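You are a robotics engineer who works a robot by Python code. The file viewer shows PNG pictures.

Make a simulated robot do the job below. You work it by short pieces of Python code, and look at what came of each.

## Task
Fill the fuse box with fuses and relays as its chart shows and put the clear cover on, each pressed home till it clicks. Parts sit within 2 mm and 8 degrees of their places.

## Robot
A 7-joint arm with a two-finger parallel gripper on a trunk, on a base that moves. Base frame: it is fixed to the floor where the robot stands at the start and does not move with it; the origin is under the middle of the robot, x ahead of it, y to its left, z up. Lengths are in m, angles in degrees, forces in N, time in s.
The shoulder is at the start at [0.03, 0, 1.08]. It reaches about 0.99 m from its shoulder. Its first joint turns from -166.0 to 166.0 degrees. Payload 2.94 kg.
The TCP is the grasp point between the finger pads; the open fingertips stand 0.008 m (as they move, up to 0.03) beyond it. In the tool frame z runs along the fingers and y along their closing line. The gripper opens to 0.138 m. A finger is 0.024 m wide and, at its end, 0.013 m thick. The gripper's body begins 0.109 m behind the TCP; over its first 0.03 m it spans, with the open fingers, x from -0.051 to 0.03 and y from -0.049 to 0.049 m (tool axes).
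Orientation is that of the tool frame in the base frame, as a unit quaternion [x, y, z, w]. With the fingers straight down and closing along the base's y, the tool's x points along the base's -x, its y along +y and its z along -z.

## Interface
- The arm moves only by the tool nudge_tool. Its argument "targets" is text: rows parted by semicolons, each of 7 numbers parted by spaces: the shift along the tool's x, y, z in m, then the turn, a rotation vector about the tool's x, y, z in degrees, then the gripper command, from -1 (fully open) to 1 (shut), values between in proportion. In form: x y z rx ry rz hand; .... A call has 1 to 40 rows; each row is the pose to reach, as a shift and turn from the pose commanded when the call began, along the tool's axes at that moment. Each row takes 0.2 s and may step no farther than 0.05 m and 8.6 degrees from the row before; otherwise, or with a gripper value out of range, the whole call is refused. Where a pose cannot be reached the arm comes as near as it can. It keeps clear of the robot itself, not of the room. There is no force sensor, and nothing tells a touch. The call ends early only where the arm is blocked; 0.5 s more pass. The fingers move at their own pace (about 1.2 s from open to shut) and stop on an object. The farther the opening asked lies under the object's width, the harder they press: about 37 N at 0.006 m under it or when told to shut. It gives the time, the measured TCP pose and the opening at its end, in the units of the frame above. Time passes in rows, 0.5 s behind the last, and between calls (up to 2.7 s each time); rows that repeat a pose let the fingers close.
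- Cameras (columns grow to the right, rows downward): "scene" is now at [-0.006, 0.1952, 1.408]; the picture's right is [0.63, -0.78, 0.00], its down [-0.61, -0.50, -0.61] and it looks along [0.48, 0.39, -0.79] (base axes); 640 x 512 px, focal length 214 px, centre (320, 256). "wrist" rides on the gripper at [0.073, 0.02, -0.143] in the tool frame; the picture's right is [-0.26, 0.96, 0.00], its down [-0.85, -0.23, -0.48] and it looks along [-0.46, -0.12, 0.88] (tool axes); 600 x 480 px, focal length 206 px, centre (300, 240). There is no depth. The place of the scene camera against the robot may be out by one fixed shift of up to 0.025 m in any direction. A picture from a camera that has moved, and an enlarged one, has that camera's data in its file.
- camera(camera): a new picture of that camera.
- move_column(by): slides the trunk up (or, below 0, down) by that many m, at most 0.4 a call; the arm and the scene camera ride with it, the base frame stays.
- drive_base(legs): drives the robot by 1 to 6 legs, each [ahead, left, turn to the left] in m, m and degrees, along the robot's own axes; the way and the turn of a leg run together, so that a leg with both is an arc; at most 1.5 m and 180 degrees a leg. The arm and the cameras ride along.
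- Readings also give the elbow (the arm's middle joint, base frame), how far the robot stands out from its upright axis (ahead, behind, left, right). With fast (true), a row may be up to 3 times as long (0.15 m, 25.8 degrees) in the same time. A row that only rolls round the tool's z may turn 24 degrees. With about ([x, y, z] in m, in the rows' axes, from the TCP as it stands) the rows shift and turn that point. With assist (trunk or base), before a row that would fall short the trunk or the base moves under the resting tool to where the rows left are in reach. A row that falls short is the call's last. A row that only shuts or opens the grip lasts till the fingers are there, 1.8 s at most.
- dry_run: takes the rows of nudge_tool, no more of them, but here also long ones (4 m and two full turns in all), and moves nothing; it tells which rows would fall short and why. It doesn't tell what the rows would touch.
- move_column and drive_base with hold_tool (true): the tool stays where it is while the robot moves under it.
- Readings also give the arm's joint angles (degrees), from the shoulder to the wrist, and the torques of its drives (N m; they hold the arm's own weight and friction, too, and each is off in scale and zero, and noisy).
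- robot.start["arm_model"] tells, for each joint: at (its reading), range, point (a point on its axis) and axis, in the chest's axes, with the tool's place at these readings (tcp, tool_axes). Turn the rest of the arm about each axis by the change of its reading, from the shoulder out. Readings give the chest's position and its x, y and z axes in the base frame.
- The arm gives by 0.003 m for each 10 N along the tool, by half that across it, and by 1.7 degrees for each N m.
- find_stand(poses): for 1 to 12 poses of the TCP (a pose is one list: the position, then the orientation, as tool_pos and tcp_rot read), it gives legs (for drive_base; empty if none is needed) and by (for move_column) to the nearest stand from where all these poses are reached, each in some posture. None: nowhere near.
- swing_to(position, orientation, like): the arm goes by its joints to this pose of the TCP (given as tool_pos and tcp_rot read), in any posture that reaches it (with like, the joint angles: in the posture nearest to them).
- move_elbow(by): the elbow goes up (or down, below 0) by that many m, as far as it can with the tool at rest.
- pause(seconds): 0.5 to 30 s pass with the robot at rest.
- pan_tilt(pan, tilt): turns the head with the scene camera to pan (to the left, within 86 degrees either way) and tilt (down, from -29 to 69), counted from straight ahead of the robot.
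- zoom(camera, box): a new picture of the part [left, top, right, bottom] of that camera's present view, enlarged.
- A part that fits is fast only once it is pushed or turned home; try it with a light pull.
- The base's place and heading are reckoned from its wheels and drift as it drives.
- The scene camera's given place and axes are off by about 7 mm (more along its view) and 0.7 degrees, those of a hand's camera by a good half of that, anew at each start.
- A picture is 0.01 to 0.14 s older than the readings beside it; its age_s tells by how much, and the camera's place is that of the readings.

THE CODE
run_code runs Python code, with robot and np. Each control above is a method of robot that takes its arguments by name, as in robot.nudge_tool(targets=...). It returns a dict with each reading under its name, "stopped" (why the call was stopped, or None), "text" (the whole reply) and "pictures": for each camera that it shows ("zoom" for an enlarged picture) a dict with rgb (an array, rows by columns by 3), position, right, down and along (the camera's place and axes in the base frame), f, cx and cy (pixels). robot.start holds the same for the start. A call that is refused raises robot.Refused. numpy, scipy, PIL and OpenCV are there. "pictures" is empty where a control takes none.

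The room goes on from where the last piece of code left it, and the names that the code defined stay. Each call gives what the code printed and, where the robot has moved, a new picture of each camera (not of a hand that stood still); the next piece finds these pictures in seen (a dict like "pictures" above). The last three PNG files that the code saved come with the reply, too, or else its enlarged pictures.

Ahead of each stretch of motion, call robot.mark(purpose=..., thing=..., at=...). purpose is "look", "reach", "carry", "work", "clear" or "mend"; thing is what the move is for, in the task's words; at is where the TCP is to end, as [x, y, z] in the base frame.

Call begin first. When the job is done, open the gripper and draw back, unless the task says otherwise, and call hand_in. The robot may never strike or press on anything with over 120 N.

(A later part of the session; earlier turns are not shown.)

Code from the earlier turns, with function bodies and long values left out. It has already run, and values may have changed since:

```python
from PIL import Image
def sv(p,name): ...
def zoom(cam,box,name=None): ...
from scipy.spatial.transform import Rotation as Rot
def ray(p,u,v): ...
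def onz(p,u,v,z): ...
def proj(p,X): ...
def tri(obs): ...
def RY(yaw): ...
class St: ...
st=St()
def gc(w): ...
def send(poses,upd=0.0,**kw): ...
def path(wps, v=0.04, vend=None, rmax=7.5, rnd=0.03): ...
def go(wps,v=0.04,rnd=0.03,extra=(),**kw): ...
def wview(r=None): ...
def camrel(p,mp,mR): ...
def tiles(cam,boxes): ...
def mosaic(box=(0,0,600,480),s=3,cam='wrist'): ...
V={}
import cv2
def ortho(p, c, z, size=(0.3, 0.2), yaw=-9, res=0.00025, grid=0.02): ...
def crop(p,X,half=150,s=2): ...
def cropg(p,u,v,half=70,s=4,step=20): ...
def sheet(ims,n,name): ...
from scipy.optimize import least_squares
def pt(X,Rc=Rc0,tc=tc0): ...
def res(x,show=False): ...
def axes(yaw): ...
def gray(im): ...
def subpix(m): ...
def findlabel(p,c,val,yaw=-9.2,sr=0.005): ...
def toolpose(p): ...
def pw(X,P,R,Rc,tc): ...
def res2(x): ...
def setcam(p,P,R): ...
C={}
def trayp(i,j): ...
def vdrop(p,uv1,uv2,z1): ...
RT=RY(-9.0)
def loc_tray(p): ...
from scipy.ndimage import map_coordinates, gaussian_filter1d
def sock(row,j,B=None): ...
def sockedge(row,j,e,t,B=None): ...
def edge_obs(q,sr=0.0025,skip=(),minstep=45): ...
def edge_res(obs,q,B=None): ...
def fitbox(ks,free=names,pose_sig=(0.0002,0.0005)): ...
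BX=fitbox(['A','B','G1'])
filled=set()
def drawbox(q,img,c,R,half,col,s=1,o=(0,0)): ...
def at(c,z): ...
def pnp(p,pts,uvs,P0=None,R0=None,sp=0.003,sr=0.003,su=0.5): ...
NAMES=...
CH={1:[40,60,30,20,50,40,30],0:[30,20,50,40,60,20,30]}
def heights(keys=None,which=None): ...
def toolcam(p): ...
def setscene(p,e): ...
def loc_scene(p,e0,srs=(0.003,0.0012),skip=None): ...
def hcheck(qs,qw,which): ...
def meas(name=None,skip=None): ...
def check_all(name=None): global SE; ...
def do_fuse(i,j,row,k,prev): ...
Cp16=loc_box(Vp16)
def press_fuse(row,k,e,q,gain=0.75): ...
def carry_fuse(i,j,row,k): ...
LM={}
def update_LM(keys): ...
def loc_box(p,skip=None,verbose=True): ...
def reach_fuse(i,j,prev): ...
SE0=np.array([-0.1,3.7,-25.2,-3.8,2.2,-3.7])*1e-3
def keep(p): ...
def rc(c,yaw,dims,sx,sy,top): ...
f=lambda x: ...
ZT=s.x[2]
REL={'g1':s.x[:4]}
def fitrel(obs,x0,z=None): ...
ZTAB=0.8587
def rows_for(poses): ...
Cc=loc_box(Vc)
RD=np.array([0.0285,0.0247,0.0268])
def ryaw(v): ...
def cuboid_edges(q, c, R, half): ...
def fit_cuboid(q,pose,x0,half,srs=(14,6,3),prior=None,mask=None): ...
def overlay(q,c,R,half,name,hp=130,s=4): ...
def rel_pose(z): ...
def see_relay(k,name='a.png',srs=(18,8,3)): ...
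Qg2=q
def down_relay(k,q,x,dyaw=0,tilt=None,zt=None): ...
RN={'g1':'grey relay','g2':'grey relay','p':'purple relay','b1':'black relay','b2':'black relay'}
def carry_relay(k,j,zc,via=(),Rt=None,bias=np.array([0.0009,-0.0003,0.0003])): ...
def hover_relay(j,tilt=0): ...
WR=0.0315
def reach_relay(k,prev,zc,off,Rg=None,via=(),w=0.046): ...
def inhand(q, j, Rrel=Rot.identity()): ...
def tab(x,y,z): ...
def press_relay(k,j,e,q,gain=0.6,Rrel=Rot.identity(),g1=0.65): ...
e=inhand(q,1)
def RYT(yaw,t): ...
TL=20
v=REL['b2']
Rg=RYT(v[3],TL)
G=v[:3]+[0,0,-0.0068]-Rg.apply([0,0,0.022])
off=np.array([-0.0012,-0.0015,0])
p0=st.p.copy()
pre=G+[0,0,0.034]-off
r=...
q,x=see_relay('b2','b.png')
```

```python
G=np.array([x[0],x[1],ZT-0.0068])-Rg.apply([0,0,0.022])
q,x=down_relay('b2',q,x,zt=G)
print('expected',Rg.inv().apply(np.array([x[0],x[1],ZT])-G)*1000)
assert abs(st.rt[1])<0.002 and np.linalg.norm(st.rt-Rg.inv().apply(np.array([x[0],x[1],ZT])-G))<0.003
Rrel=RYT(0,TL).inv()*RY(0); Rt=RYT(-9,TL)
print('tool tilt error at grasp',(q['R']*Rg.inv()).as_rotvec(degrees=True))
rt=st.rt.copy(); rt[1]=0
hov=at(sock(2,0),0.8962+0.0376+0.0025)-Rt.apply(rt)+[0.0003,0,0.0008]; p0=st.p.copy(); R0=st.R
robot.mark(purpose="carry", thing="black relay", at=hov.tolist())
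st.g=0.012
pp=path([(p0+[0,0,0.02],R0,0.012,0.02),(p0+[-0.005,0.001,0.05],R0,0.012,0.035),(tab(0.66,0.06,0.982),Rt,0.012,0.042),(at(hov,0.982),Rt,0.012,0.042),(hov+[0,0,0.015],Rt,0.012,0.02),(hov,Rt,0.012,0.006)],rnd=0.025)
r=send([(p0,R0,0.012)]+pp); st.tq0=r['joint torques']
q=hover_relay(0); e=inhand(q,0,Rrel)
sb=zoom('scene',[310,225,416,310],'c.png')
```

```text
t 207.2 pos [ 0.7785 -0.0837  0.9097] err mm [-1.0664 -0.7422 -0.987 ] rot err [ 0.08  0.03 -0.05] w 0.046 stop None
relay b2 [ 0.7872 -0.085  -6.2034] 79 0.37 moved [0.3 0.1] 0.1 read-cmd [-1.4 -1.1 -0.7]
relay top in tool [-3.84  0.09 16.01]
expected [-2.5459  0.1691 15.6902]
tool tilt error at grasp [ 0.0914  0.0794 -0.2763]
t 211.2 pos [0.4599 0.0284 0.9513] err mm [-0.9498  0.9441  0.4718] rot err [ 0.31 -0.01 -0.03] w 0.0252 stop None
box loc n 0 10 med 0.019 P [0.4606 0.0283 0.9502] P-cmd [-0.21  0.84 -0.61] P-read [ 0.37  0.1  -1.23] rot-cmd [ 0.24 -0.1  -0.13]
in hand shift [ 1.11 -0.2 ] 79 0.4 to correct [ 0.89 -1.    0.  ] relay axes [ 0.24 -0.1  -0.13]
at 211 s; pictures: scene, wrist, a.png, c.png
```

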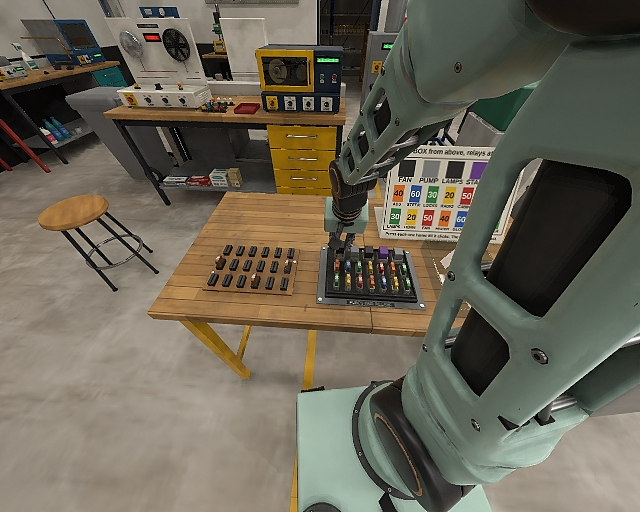

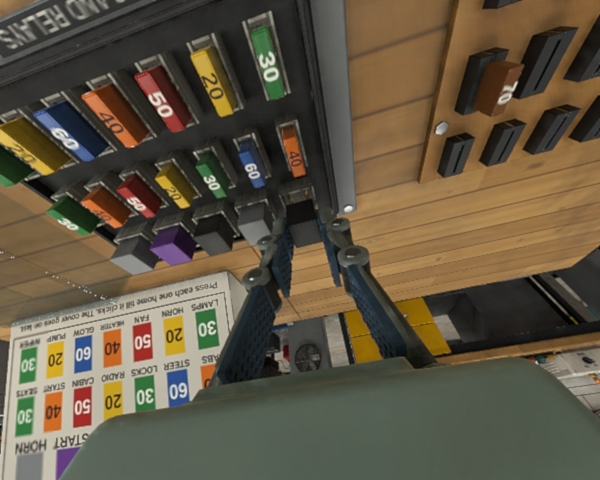

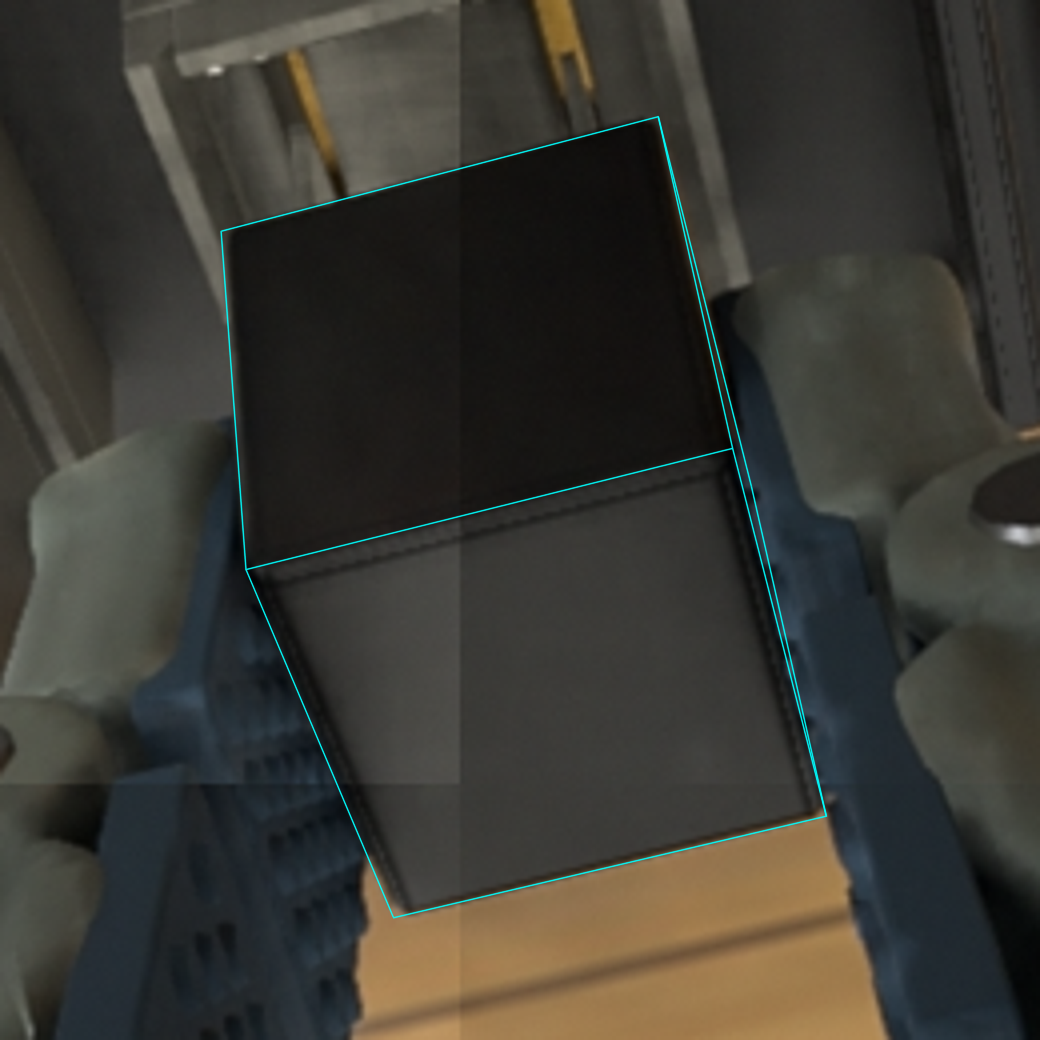

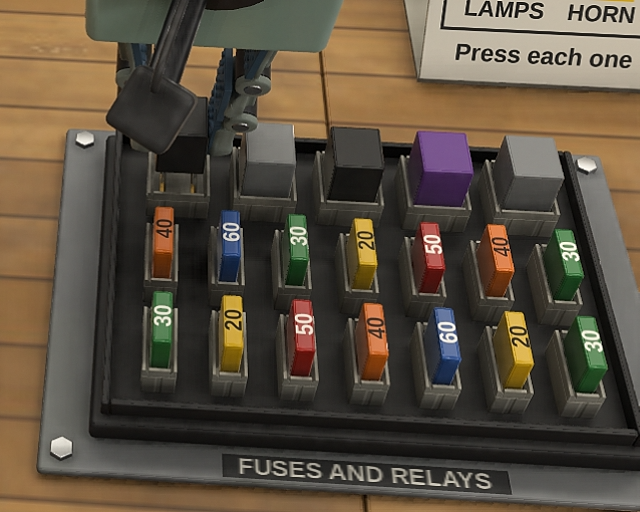

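```python
q=press_relay('b2',0,e,q,Rrel=Rrel,g1=0.6)
e=inhand(q,0,Rrel)
sb=zoom('scene',[310,225,416,310],'c.png')
```

```text
t 211.8 pos [0.4602 0.0277 0.9464] err mm [-1.1832  0.8425 -0.9282] rot err [ 0.34  0.1  -0.14] w 0.0252 stop None
box loc n 0 9 med 0.015 P [0.4613 0.027  0.9457] P-cmd [-0.05  0.15 -1.66] P-read [ 0.34 -0.55 -0.36] rot-cmd [ 0.22 -0.12 -0.15]
in hand shift [ 1.11 -0.18] 78 0.5 to correct [0.18 0.29 0.  ] relay axes [ 0.22 -0.12 -0.15]
t 212.8 pos [0.4625 0.0262 0.9333] err mm [ 1.0098 -0.8329 12.2999] rot err [ 0.29 -0.59 -0.14] w 0.0252 stop None
box loc n 0 9 med 0.013 P [0.4621 0.0272 0.9321] P-cmd [ 0.66  0.18 11.12] P-read [-0.5  -0.44 -1.37] rot-cmd [ 0.23 -0.73 -0.29]
   tq [-1.12, -0.02, 0.01, 0.64, 0.14, 0.77, 0.01]
over seat 0.21
t 213.5 pos [0.4628 0.0262 0.9333] err mm [ 1.3098 -0.8329 -1.4201] rot err [ 0.23 -0.13 -0.28] w 0.0252 stop None
box loc n 0 9 med 0.015 P [0.4624 0.0272 0.9322] P-cmd [ 0.94  0.21 -2.55] P-read [-0.32  0.67 -0.58] rot-cmd [ 0.18 -0.35 -0.28]
   tq [0.09, -11.34, -0.75, -6.71, -0.11, -0.17, -0.18]
rise 0.05 [-0.79, -10.5, -0.77, -6.58, -0.12, -0.7, -0.05]
in hand shift [ 0.83 -0.03] 78 0.73 to correct [-1.39  0.    0.  ] relay axes [ 0.18 -0.35 -0.28]
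at 214 s; pictures: scene, wrist, a.png, c.png
```

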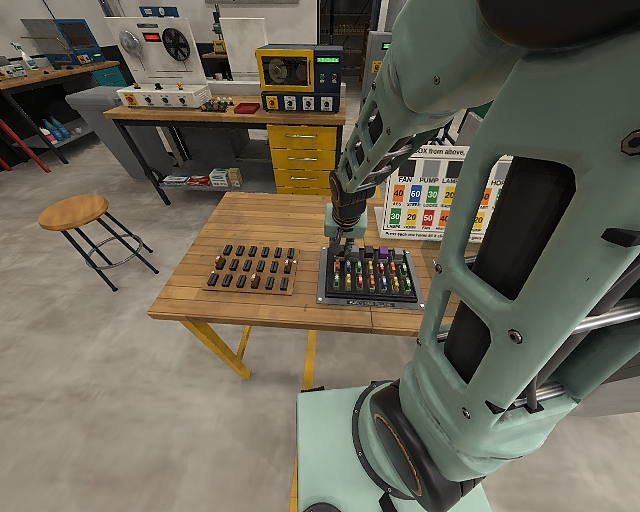

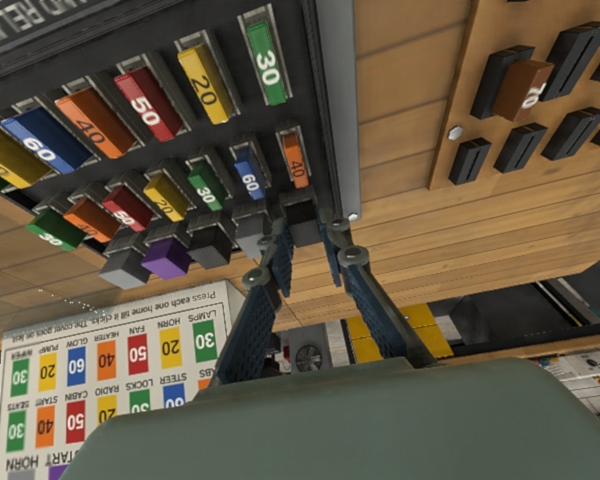

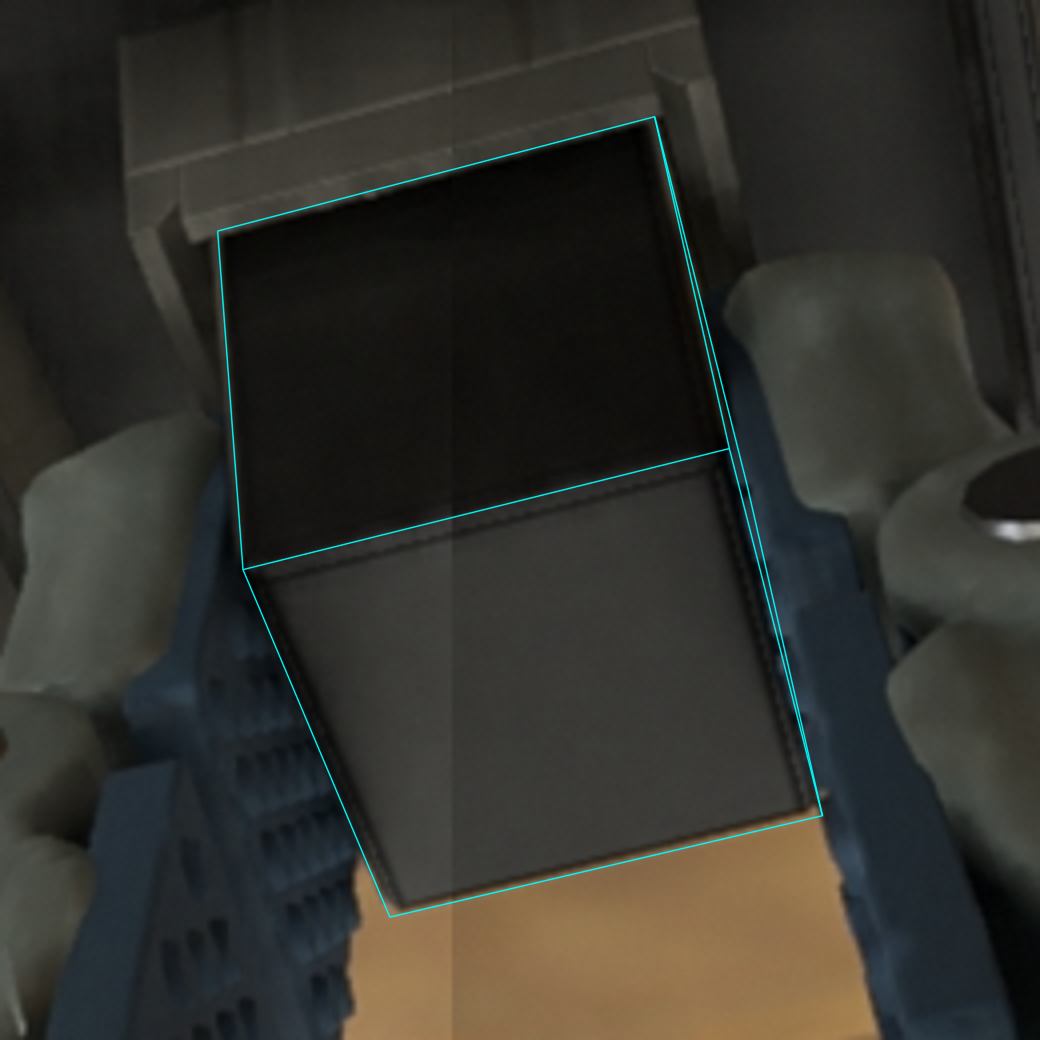

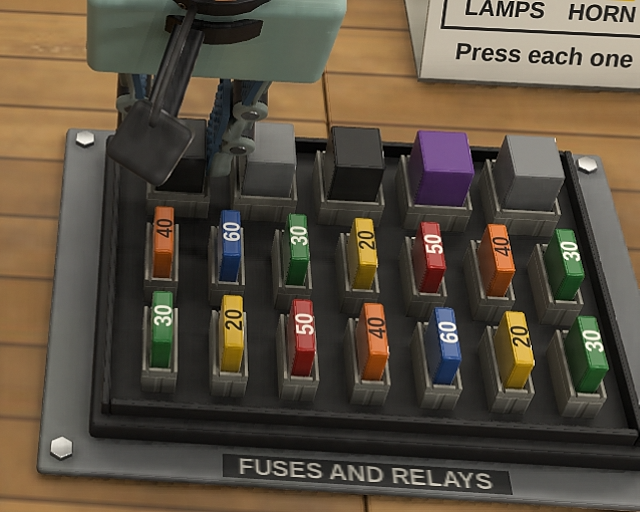

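```python
a,b=axes(-9); O=BX['o']
def bx(x,y,z): return at(O+a*x+b*y,z)
def tob(X): return np.array([(X-O)@a,(X-O)@b,X[2]])
ims=[]
for n,(x_,y_) in [('B',(-0.085,0.118)),('h00',(-0.085,0.118)),('h06',(-0.085,0.118)),('B',(0.085,0.118)),('g24',(0.085,0.118)),('h16',(0.085,0.118))]:
    q=C[n]; u,v=proj(q,bx(x_,y_,0.88)); im=cropg(q,u,v,90,3).copy(); cv2.putText(im,n,(200,60),0,1,(255,255,0),2); ims.append((np.clip((im/255.)**0.6,0,1)*255).astype(np.uint8))
sheet(ims,3,'a.png')
```

```text
at 214 s; pictures: a.png
```

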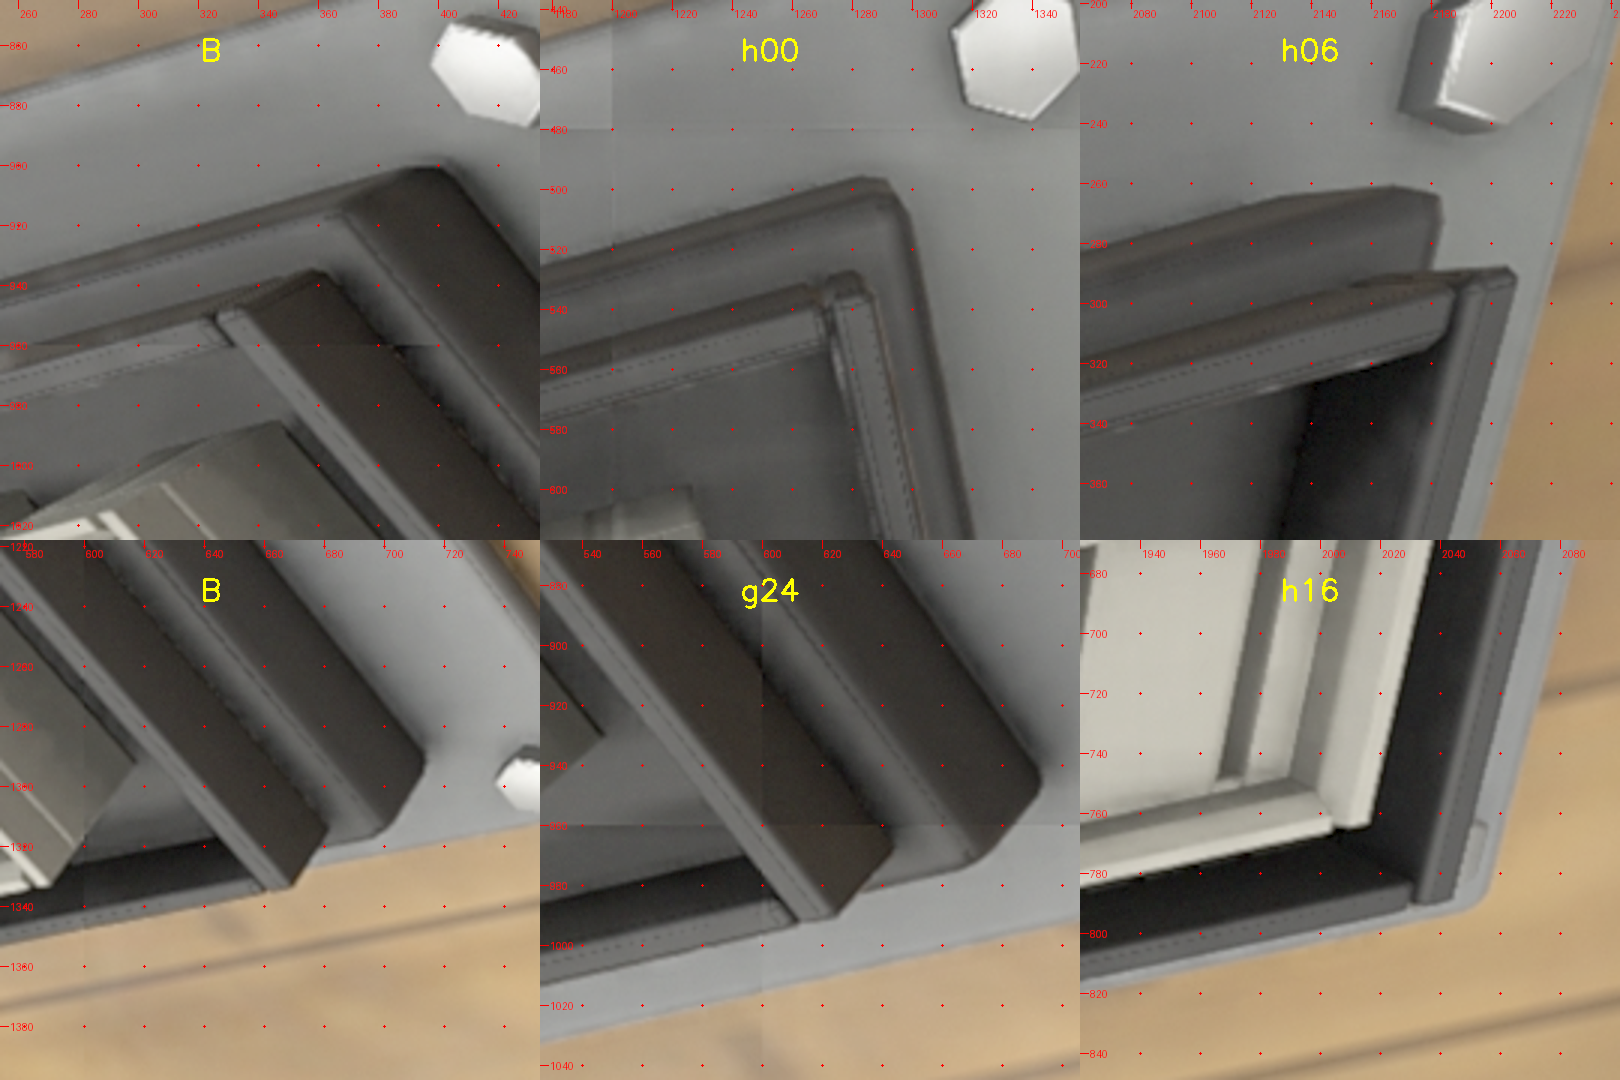

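```python
for nme,o in {'lip NL top':[('B',334,947),('h00',1287,533),('h06',2209,290)],'lip NL foot':[('B',362,935),('h00',1283,527)],'ledge NL':[('B',368,914),('h00',1296,503),('h06',2184,266)],
 'lip FL top':[('B',670,1334),('g24',625,991),('h16',2044,790)],'lip FL foot':[('B',682,1314),('g24',645,967)],'ledge FL':[('B',700,1316),('g24',671,971)]}.items():
    X,er=tri([(C[n],u,v) for n,u,v in o]); print(nme,(tob(X)*1000).round(1),np.round(np.array(er)*1000,1))
def gam(im,lo=40,hi=150): return (np.clip((im.astype(float)-lo)/(hi-lo),0,1)*255).astype(np.uint8)
ims=[]
for q,X in [(Cc,(0.2511,-0.2184,0.88)),(Cp16,(0.2511,-0.2184,0.88)),(Qg2,(0.2207,-0.3995,0.88)),(C['r24'],(0.495,-0.26,0.88)),(C['r24'],(0.2511,-0.2184,0.88)),(C['r23'],(0.495,-0.26,0.88))]:
    u,v=proj(q,np.array(X)); ims.append(gam(cropg(q,u,v,130,2,step=40),20,170))
sheet(ims,3,'a.png')
```

```text
lip NL top [-83.8 121.9 887.5] [0.3 0.2 0.4]
lip NL foot [-83.7 122.  878.9] [0.1 0.1]
ledge NL [-88.1 126.3 876.9] [0.6 0.2 0.7]
lip FL top [ 91.7 121.6 887.6] [0.2 0.1 0.2]
lip FL foot [ 91.4 121.5 878.5] [0. 0.]
ledge FL [ 94.7 127.3 878.1] [0.1 0.1]
at 214 s; pictures: a.png
```

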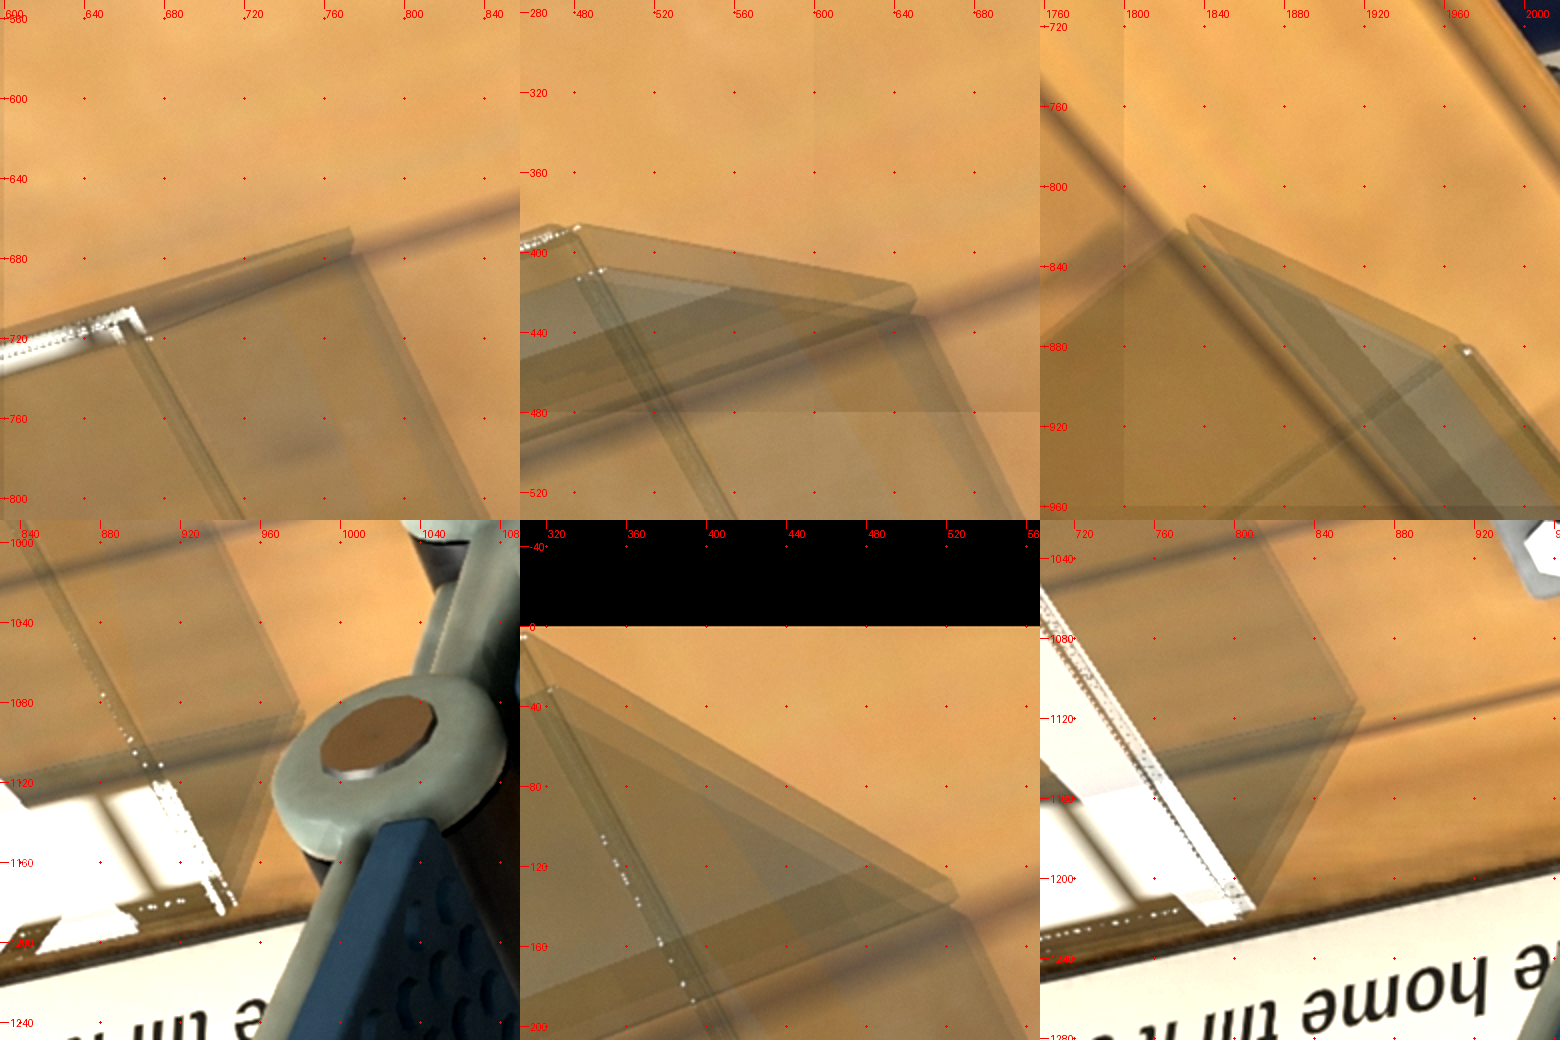

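```python
C['Cc']=Cc; C['Cp16']=Cp16; C['Qg2']=Qg2
for nme,o in {'NL foot end':[('Cc',773,665),('Cp16',648,416),('r24',521,126)],'NL foot side':[('Cc',779,677),('Cp16',656,432),('r24',530,144)],'FL foot':[('r24',980,1083),('r23',864,1114)],'FL top':[('r24',947,1183),('r23',810,1216)],'NL top':[('Cc',664,705),('Cp16',484,386)]}.items():
    X,er=tri([(C[n],u,v) for n,u,v in o]); print(nme,(tob(X)*1000).round(1),np.round(np.array(er)*1000,1),(tob(onz(C[o[0][0]],*o[0][1:],ZTAB))*1000).round(1))
cc=np.array([0.361,-0.331,0]); print(tob(cc)*1000)
ims=[]
for n,z in [('Cc',0.9055),('r24',0.9055),('Cp16',0.9055),('Cc',ZTAB),('r24',ZTAB),('Qg2',ZTAB)]:
    o=gam(ortho(C[n],cc,z,(0.22,0.29),yaw=-9,res=0.0004),20,170).copy()
    for sx in(-1,1):
        for sy in(-1,1): cv2.drawMarker(o,(int(275+sy*92/0.4),int(362.5+sx*126/0.4)),(255,0,0),cv2.MARKER_CROSS,14)
    ims.append(o)
sheet(ims,3,'a.png')
```

```text
NL foot end [-121.5 -187.7  858.5] [0.2 0.1 0. ] [-121.5 -187.4  858.7]
NL foot side [-118.6 -187.6  858.6] [0.2 0.2 0.1] [-118.6 -187.4  858.7]
FL foot [ 130.5 -191.8  855. ] [0.2 0.2] [ 127.9 -189.8  858.7]
FL top [ 130.6 -190.5  903.8] [0.1 0.1] [ 167.1 -219.   858.7]
NL top [-121.4 -187.8  904.5] [0. 0.] [-120.1 -217.7  858.7]
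[   4.8331 -281.5989    0.    ]
at 214 s; pictures: a.png
```

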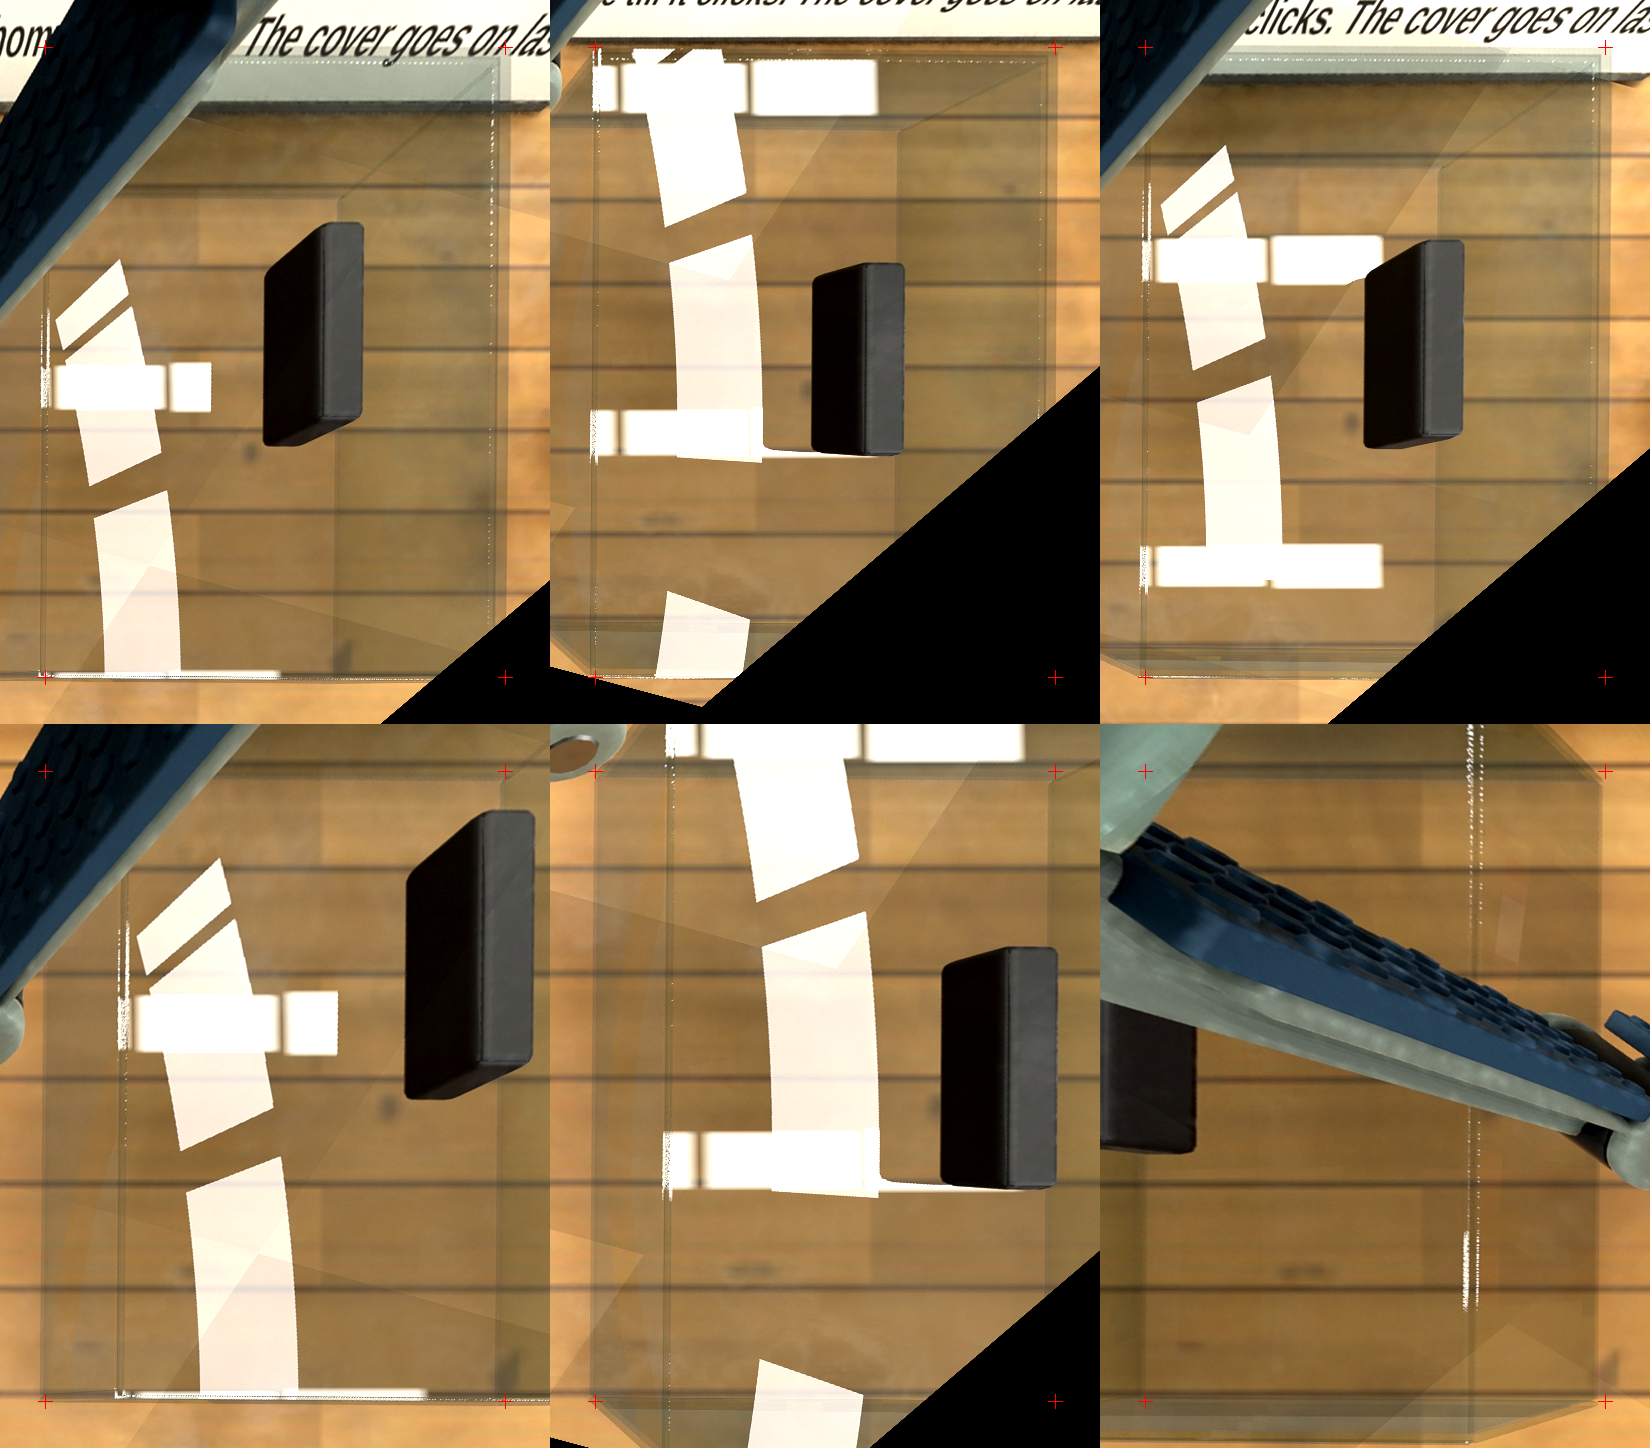

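```python
CV=dict(c=bx(0.004,-0.2803,0.0),yaw=-9.55); ZCT=0.9047; ZH=0.9258
p0=st.p.copy(); R0=st.R; Rg=RY(CV['yaw']+0.15); off=np.array([-0.0018,0.0005,-0.0005]); pre=at(CV['c'],0.975)-off
robot.mark(purpose="clear", thing="black relay", at=at(p0,0.96).tolist())
send([(p0,R0,WR)])
robot.mark(purpose="reach", thing="clear cover", at=(pre+off).tolist())
r=go([(at(p0,0.96),R0,WR,0.02),(at(p0,0.99),R0,WR,0.04),(at(pre,1.0),Rg,0.036,0.047),(pre+[0,0,0.010],Rg,0.036,0.02),(pre,Rg,0.036,0.007)],rnd=0.02)
V['v1']=mosaic(s=4); q=C['v1']=loc_box(V['v1'])
Image.fromarray(V['v1']['rgb']).resize((1500,1200),Image.LANCZOS).save('a.png')
sb=zoom('scene',[314,228,430,321],'c.png'); SBall=sb
```

```text
t 214.1 pos [0.4605 0.0278 0.9355] err mm [-0.9902  0.7671  0.7799] rot err [ 0.23 -0.13 -0.28] w 0.0317 stop None
t 217.3 pos [ 0.3601 -0.3303  0.9746] err mm [-2.0804 -0.2132 -0.9   ] rot err [-0.1   0.12 -0.  ] w 0.0362 stop None
box loc n 0 2 med 0.008 P [ 0.3608 -0.3304  0.9734] P-cmd [-1.42 -0.35 -2.1 ] P-read [ 0.99 -0.56 -1.01] rot-cmd [-0.14  0.12 -0.12]
at 217 s; pictures: scene, wrist, a.png, c.png
```

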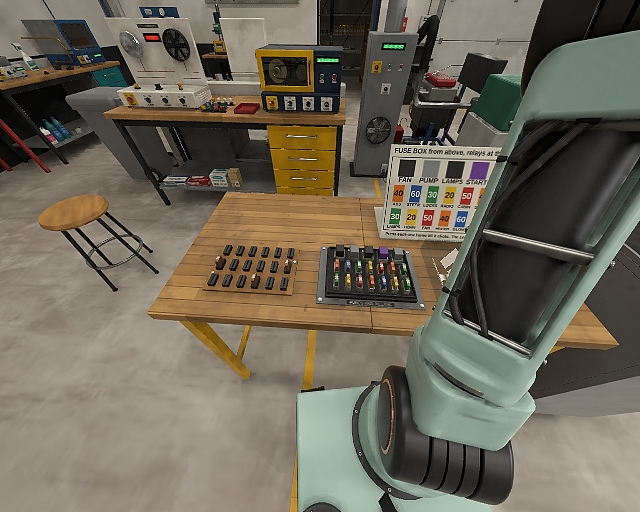

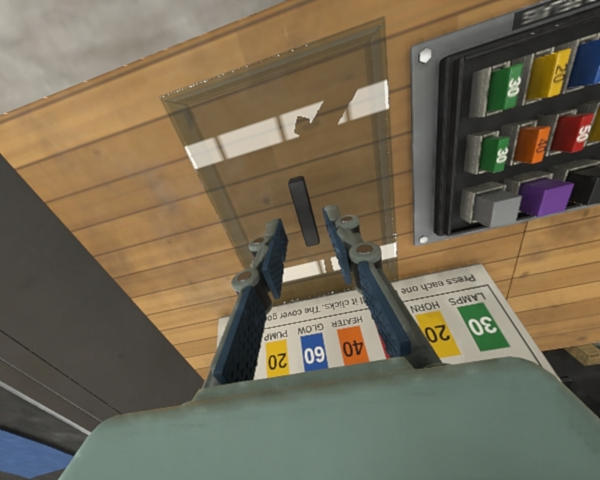

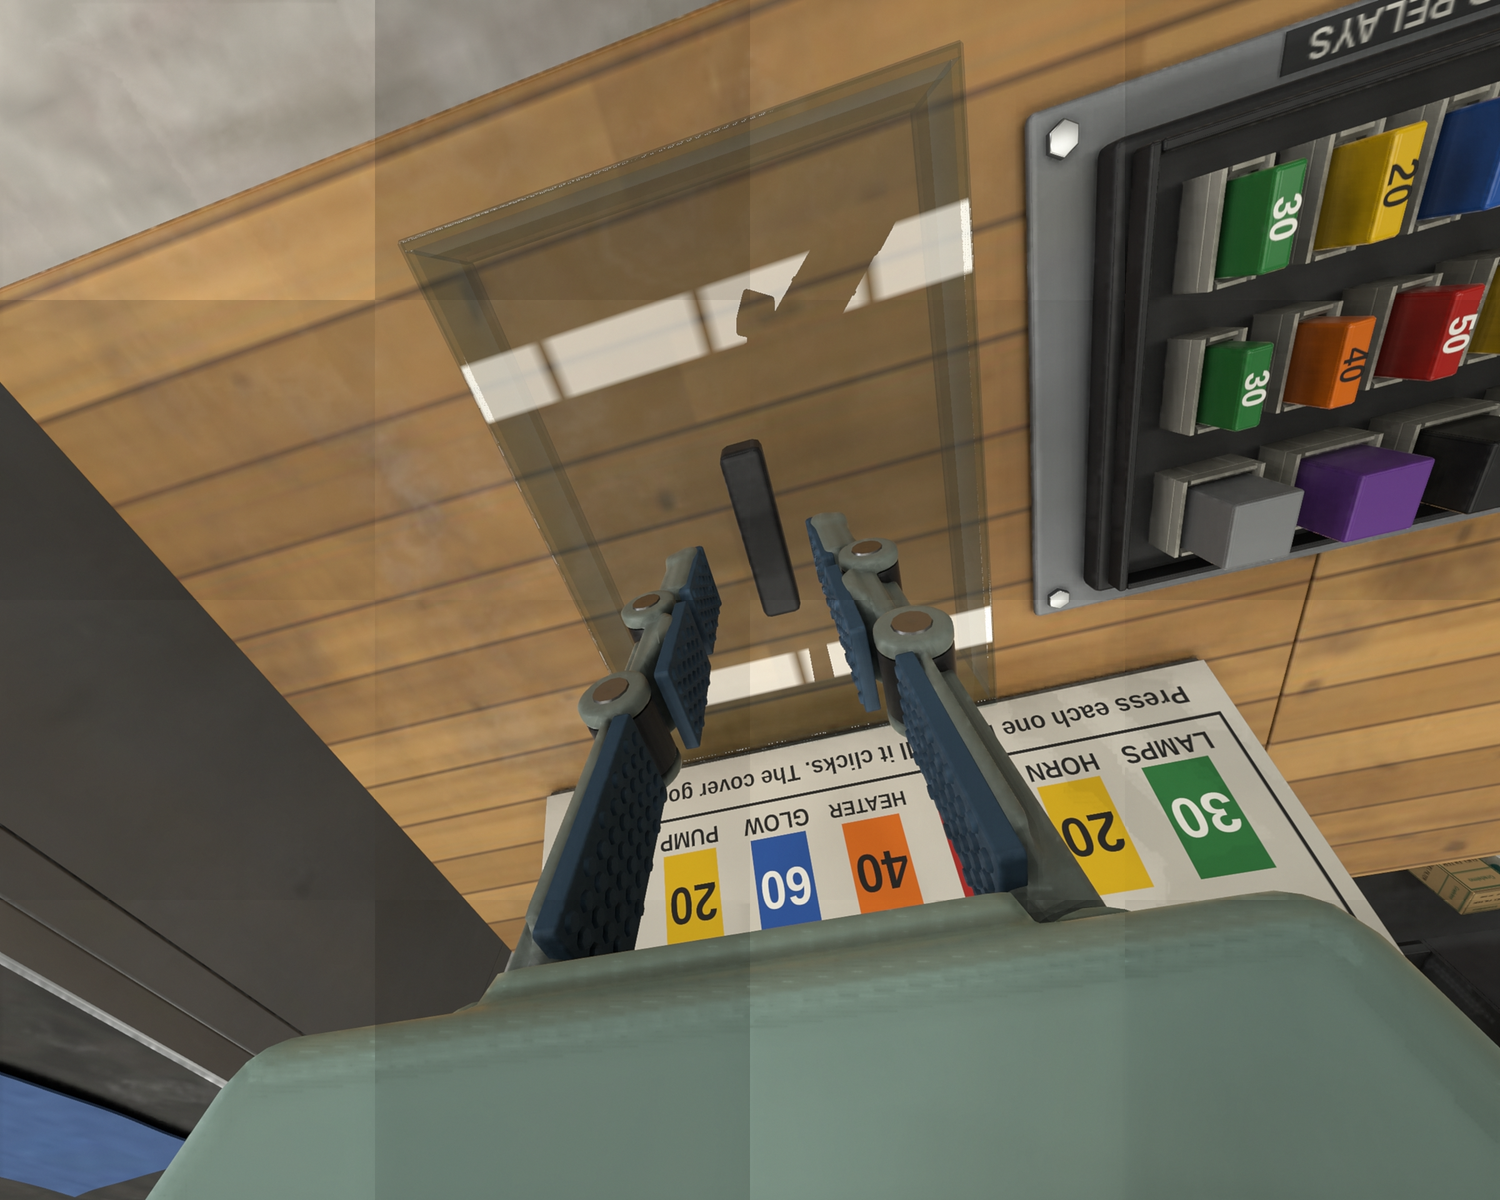

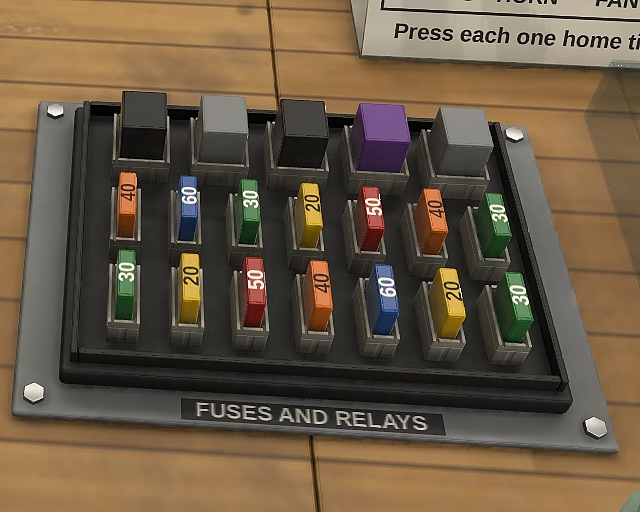

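```python
heights(keys=['r24','r23','r22','r21','r20','p24','p23','p22','p21','p20','h06','v1'])
update_LM(['r24','r23','r22','r21','r20','p24','p23','p22','p21','p20','h06','h04','h02','h14']); print(len(LM))
def loc_scene_lm(p):
    q=setscene(p,SE0); pts=[];uvs=[]
    for (row,k),X in LM.items():
        uv,sc,_=findlabel(q,X,CH[row][k],yaw=-9,sr=0.005)
        if sc>0.85: pts.append(X);uvs.append(uv)
    pts=np.array(pts);uvs=np.array(uvs)
    f=lambda e:np.r_[((proj(setscene(p,e),pts)-uvs)/0.3).ravel(),(e-SE0)[:3]/0.003,(e-SE0)[3:]/0.003]
    s=least_squares(f,SE0,x_scale=0.001); print('scene lm',len(pts),np.sqrt(np.mean(s.fun[:-6]**2))*0.3,(s.x*1000).round(1)); return setscene(p,s.x)
qs=loc_scene_lm(zoom('scene',[318,228,424,313]))
img=cv2.resize(qs['rgb'][60:260,40:580],None,fx=3,fy=3,interpolation=cv2.INTER_CUBIC)
for j in range(5):
    c=at(sock(2,j),0.8912+RD[2]/2); R=Rot.from_euler('z',-9,degrees=True)
    top=[proj(qs,c+R.apply([sx*RD[0]/2,sy*RD[1]/2,RD[2]/2])) for sx,sy in[(1,1),(1,-1),(-1,-1),(-1,1)]]
    cv2.polylines(img,[(((np.array(top)-[40,60])*3-0.5)*16).astype(np.int32)],True,(0,255,255),1,cv2.LINE_AA,4)
    # apparent shift of the top's near and far edge
    out=[]
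    for sx in(1,-1):
        ss=np.arange(-0.003,0.003,0.0001); X=c+np.array([0,0,RD[2]/2])+R.apply([1,0,0])*(sx*RD[0]/2+ss[:,None,None])+R.apply([0,1,0])*np.linspace(-0.008,0.008,9)[None,:,None]
        m=proj(qs,X)-0.5; pr=np.stack([map_coordinates(qs['rgb'][...,k].astype(float),[m[...,1],m[...,0]],order=1).mean(1) for k in range(3)],1)
        g=np.linalg.norm(gaussian_filter1d(pr,4,axis=0,order=1),axis=1); out.append(round(ss[np.argmax(g)]*1000,1))
    print(NAMES[2][j],out)
Image.fromarray(img).save('a.png')
```

```text
LAMPS 30 n 5 top over rim 17.22 off [0.55 0.11] max res 0.01
HORN 20 n 7 top over rim 17.10 off [0.5  0.28] max res 0.03
FAN 50 n 9 top over rim 17.07 off [0.38 0.31] max res 0.04
HEATER 40 n 8 top over rim 17.12 off [ 0.38 -0.01] max res 0.14
GLOW 60 n 10 top over rim 17.12 off [ 0.35 -0.15] max res 0.06
PUMP 20 n 10 top over rim 17.02 off [0.36 0.07] max res 0.10
WIPER 30 n 9 top over rim 17.12 off [ 0.16 -0.21] max res 0.08
ABS 40 n 11 top over rim 17.14 off [0.29 0.24] max res 0.03
STEER 60 n 11 top over rim 17.19 off [ 0.45 -0.03] max res 0.02
LOCKS 30 n 11 top over rim 17.18 off [ 0.18 -0.07] max res 0.02
RADIO 20 n 11 top over rim 17.03 off [-0.2   0.07] max res 0.08
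CABIN 50 n 12 top over rim 17.15 off [-0.43  0.27] max res 0.02
START 40 n 10 top over rim 17.08 off [ 0.33 -0.01] max res 0.10
SEATS 30 n 11 top over rim 17.17 off [-0.23 -0.08] max res 0.02
14
scene lm 14 0.04827044772734194 [  0.7   4.4 -25.1  -4.5   3.4  -4.4]
FAN [np.float64(0.8), np.float64(0.9)]
PUMP [np.float64(2.1), np.float64(1.1)]
LAMPS [np.float64(0.6), np.float64(0.6)]
START [np.float64(0.6), np.float64(0.9)]
HORN [np.float64(2.0), np.float64(0.9)]
at 217 s; pictures: a.png
```

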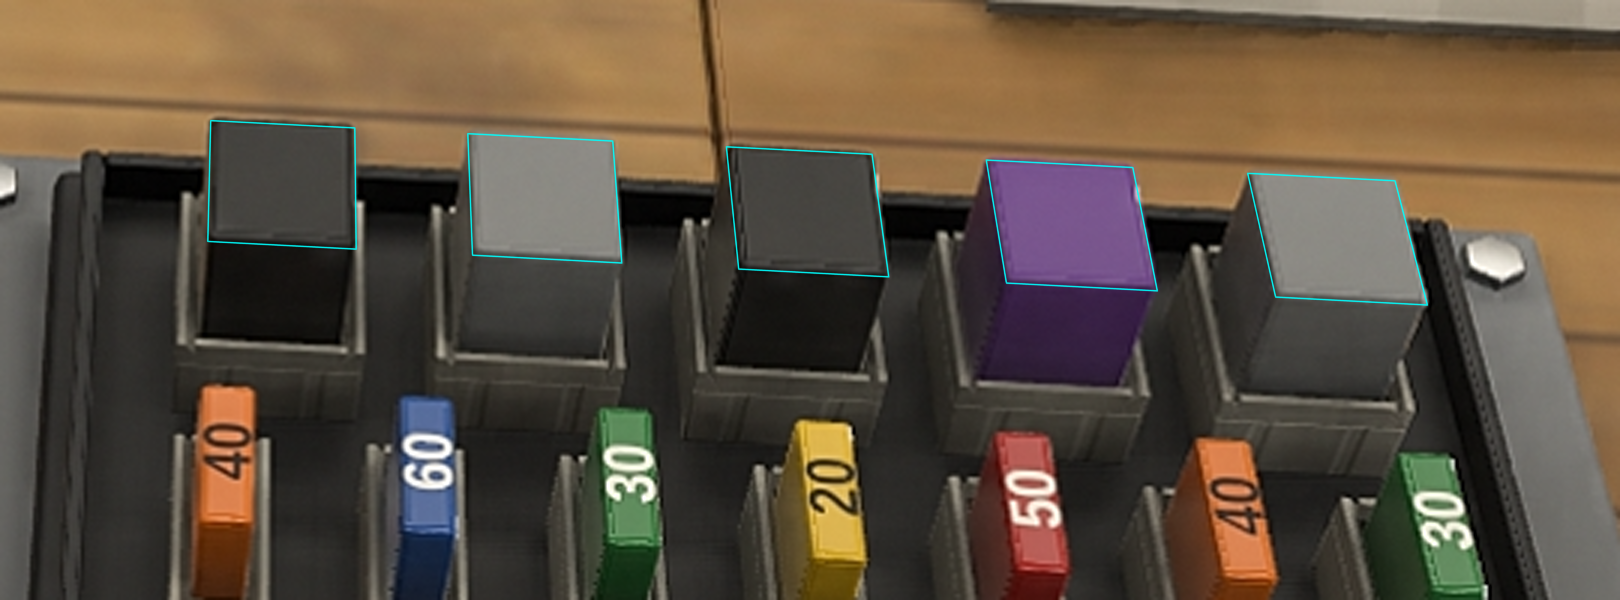

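```python
q=C['v1']=loc_box(V['v1'])
HD=np.array([0.070,0.014,0.0211])
hp=lambda x:(np.array([x[0],x[1],ZH-HD[2]/2]),Rot.from_euler('z',x[2],degrees=True))
xh,n,e=fit_cuboid(q,hp,[*CV['c'][:2],CV['yaw']],HD/2,srs=(10,5,3)); print(xh,n,e,tob(at(xh,0))*1000); overlay(q,*hp(xh),HD/2,'b.png',hp=170,s=3)
ca,cb=axes(xh[2])
ims=[]
for z in (ZCT,ZTAB):
    for sx,sy in [(-1,1),(-1,-1),(1,1)]:
        X=at(xh,0)+ca*sx*0.1255+cb*sy*0.0915
        o=gam(ortho(q,X,z,(0.04,0.04),yaw=xh[2],res=0.00008),30,160).copy(); cv2.line(o,(250,0),(250,500),(255,0,0),1); cv2.line(o,(0,250),(500,250),(255,0,0),1); ims.append(o)
sheet(ims,3,'a.png')
```

```text
box loc n 0 5 med 0.022 P [ 0.3606 -0.3307  0.9738] P-cmd [-1.61 -0.62 -1.66] P-read [ 0.8  -0.82 -0.58] rot-cmd [-0.17  0.09 -0.12]
[ 0.3611 -0.3293 -8.9532] 52 0.5923740938610407 [   4.6995 -279.8636    0.    ]
at 217 s; pictures: b.png, a.png
```

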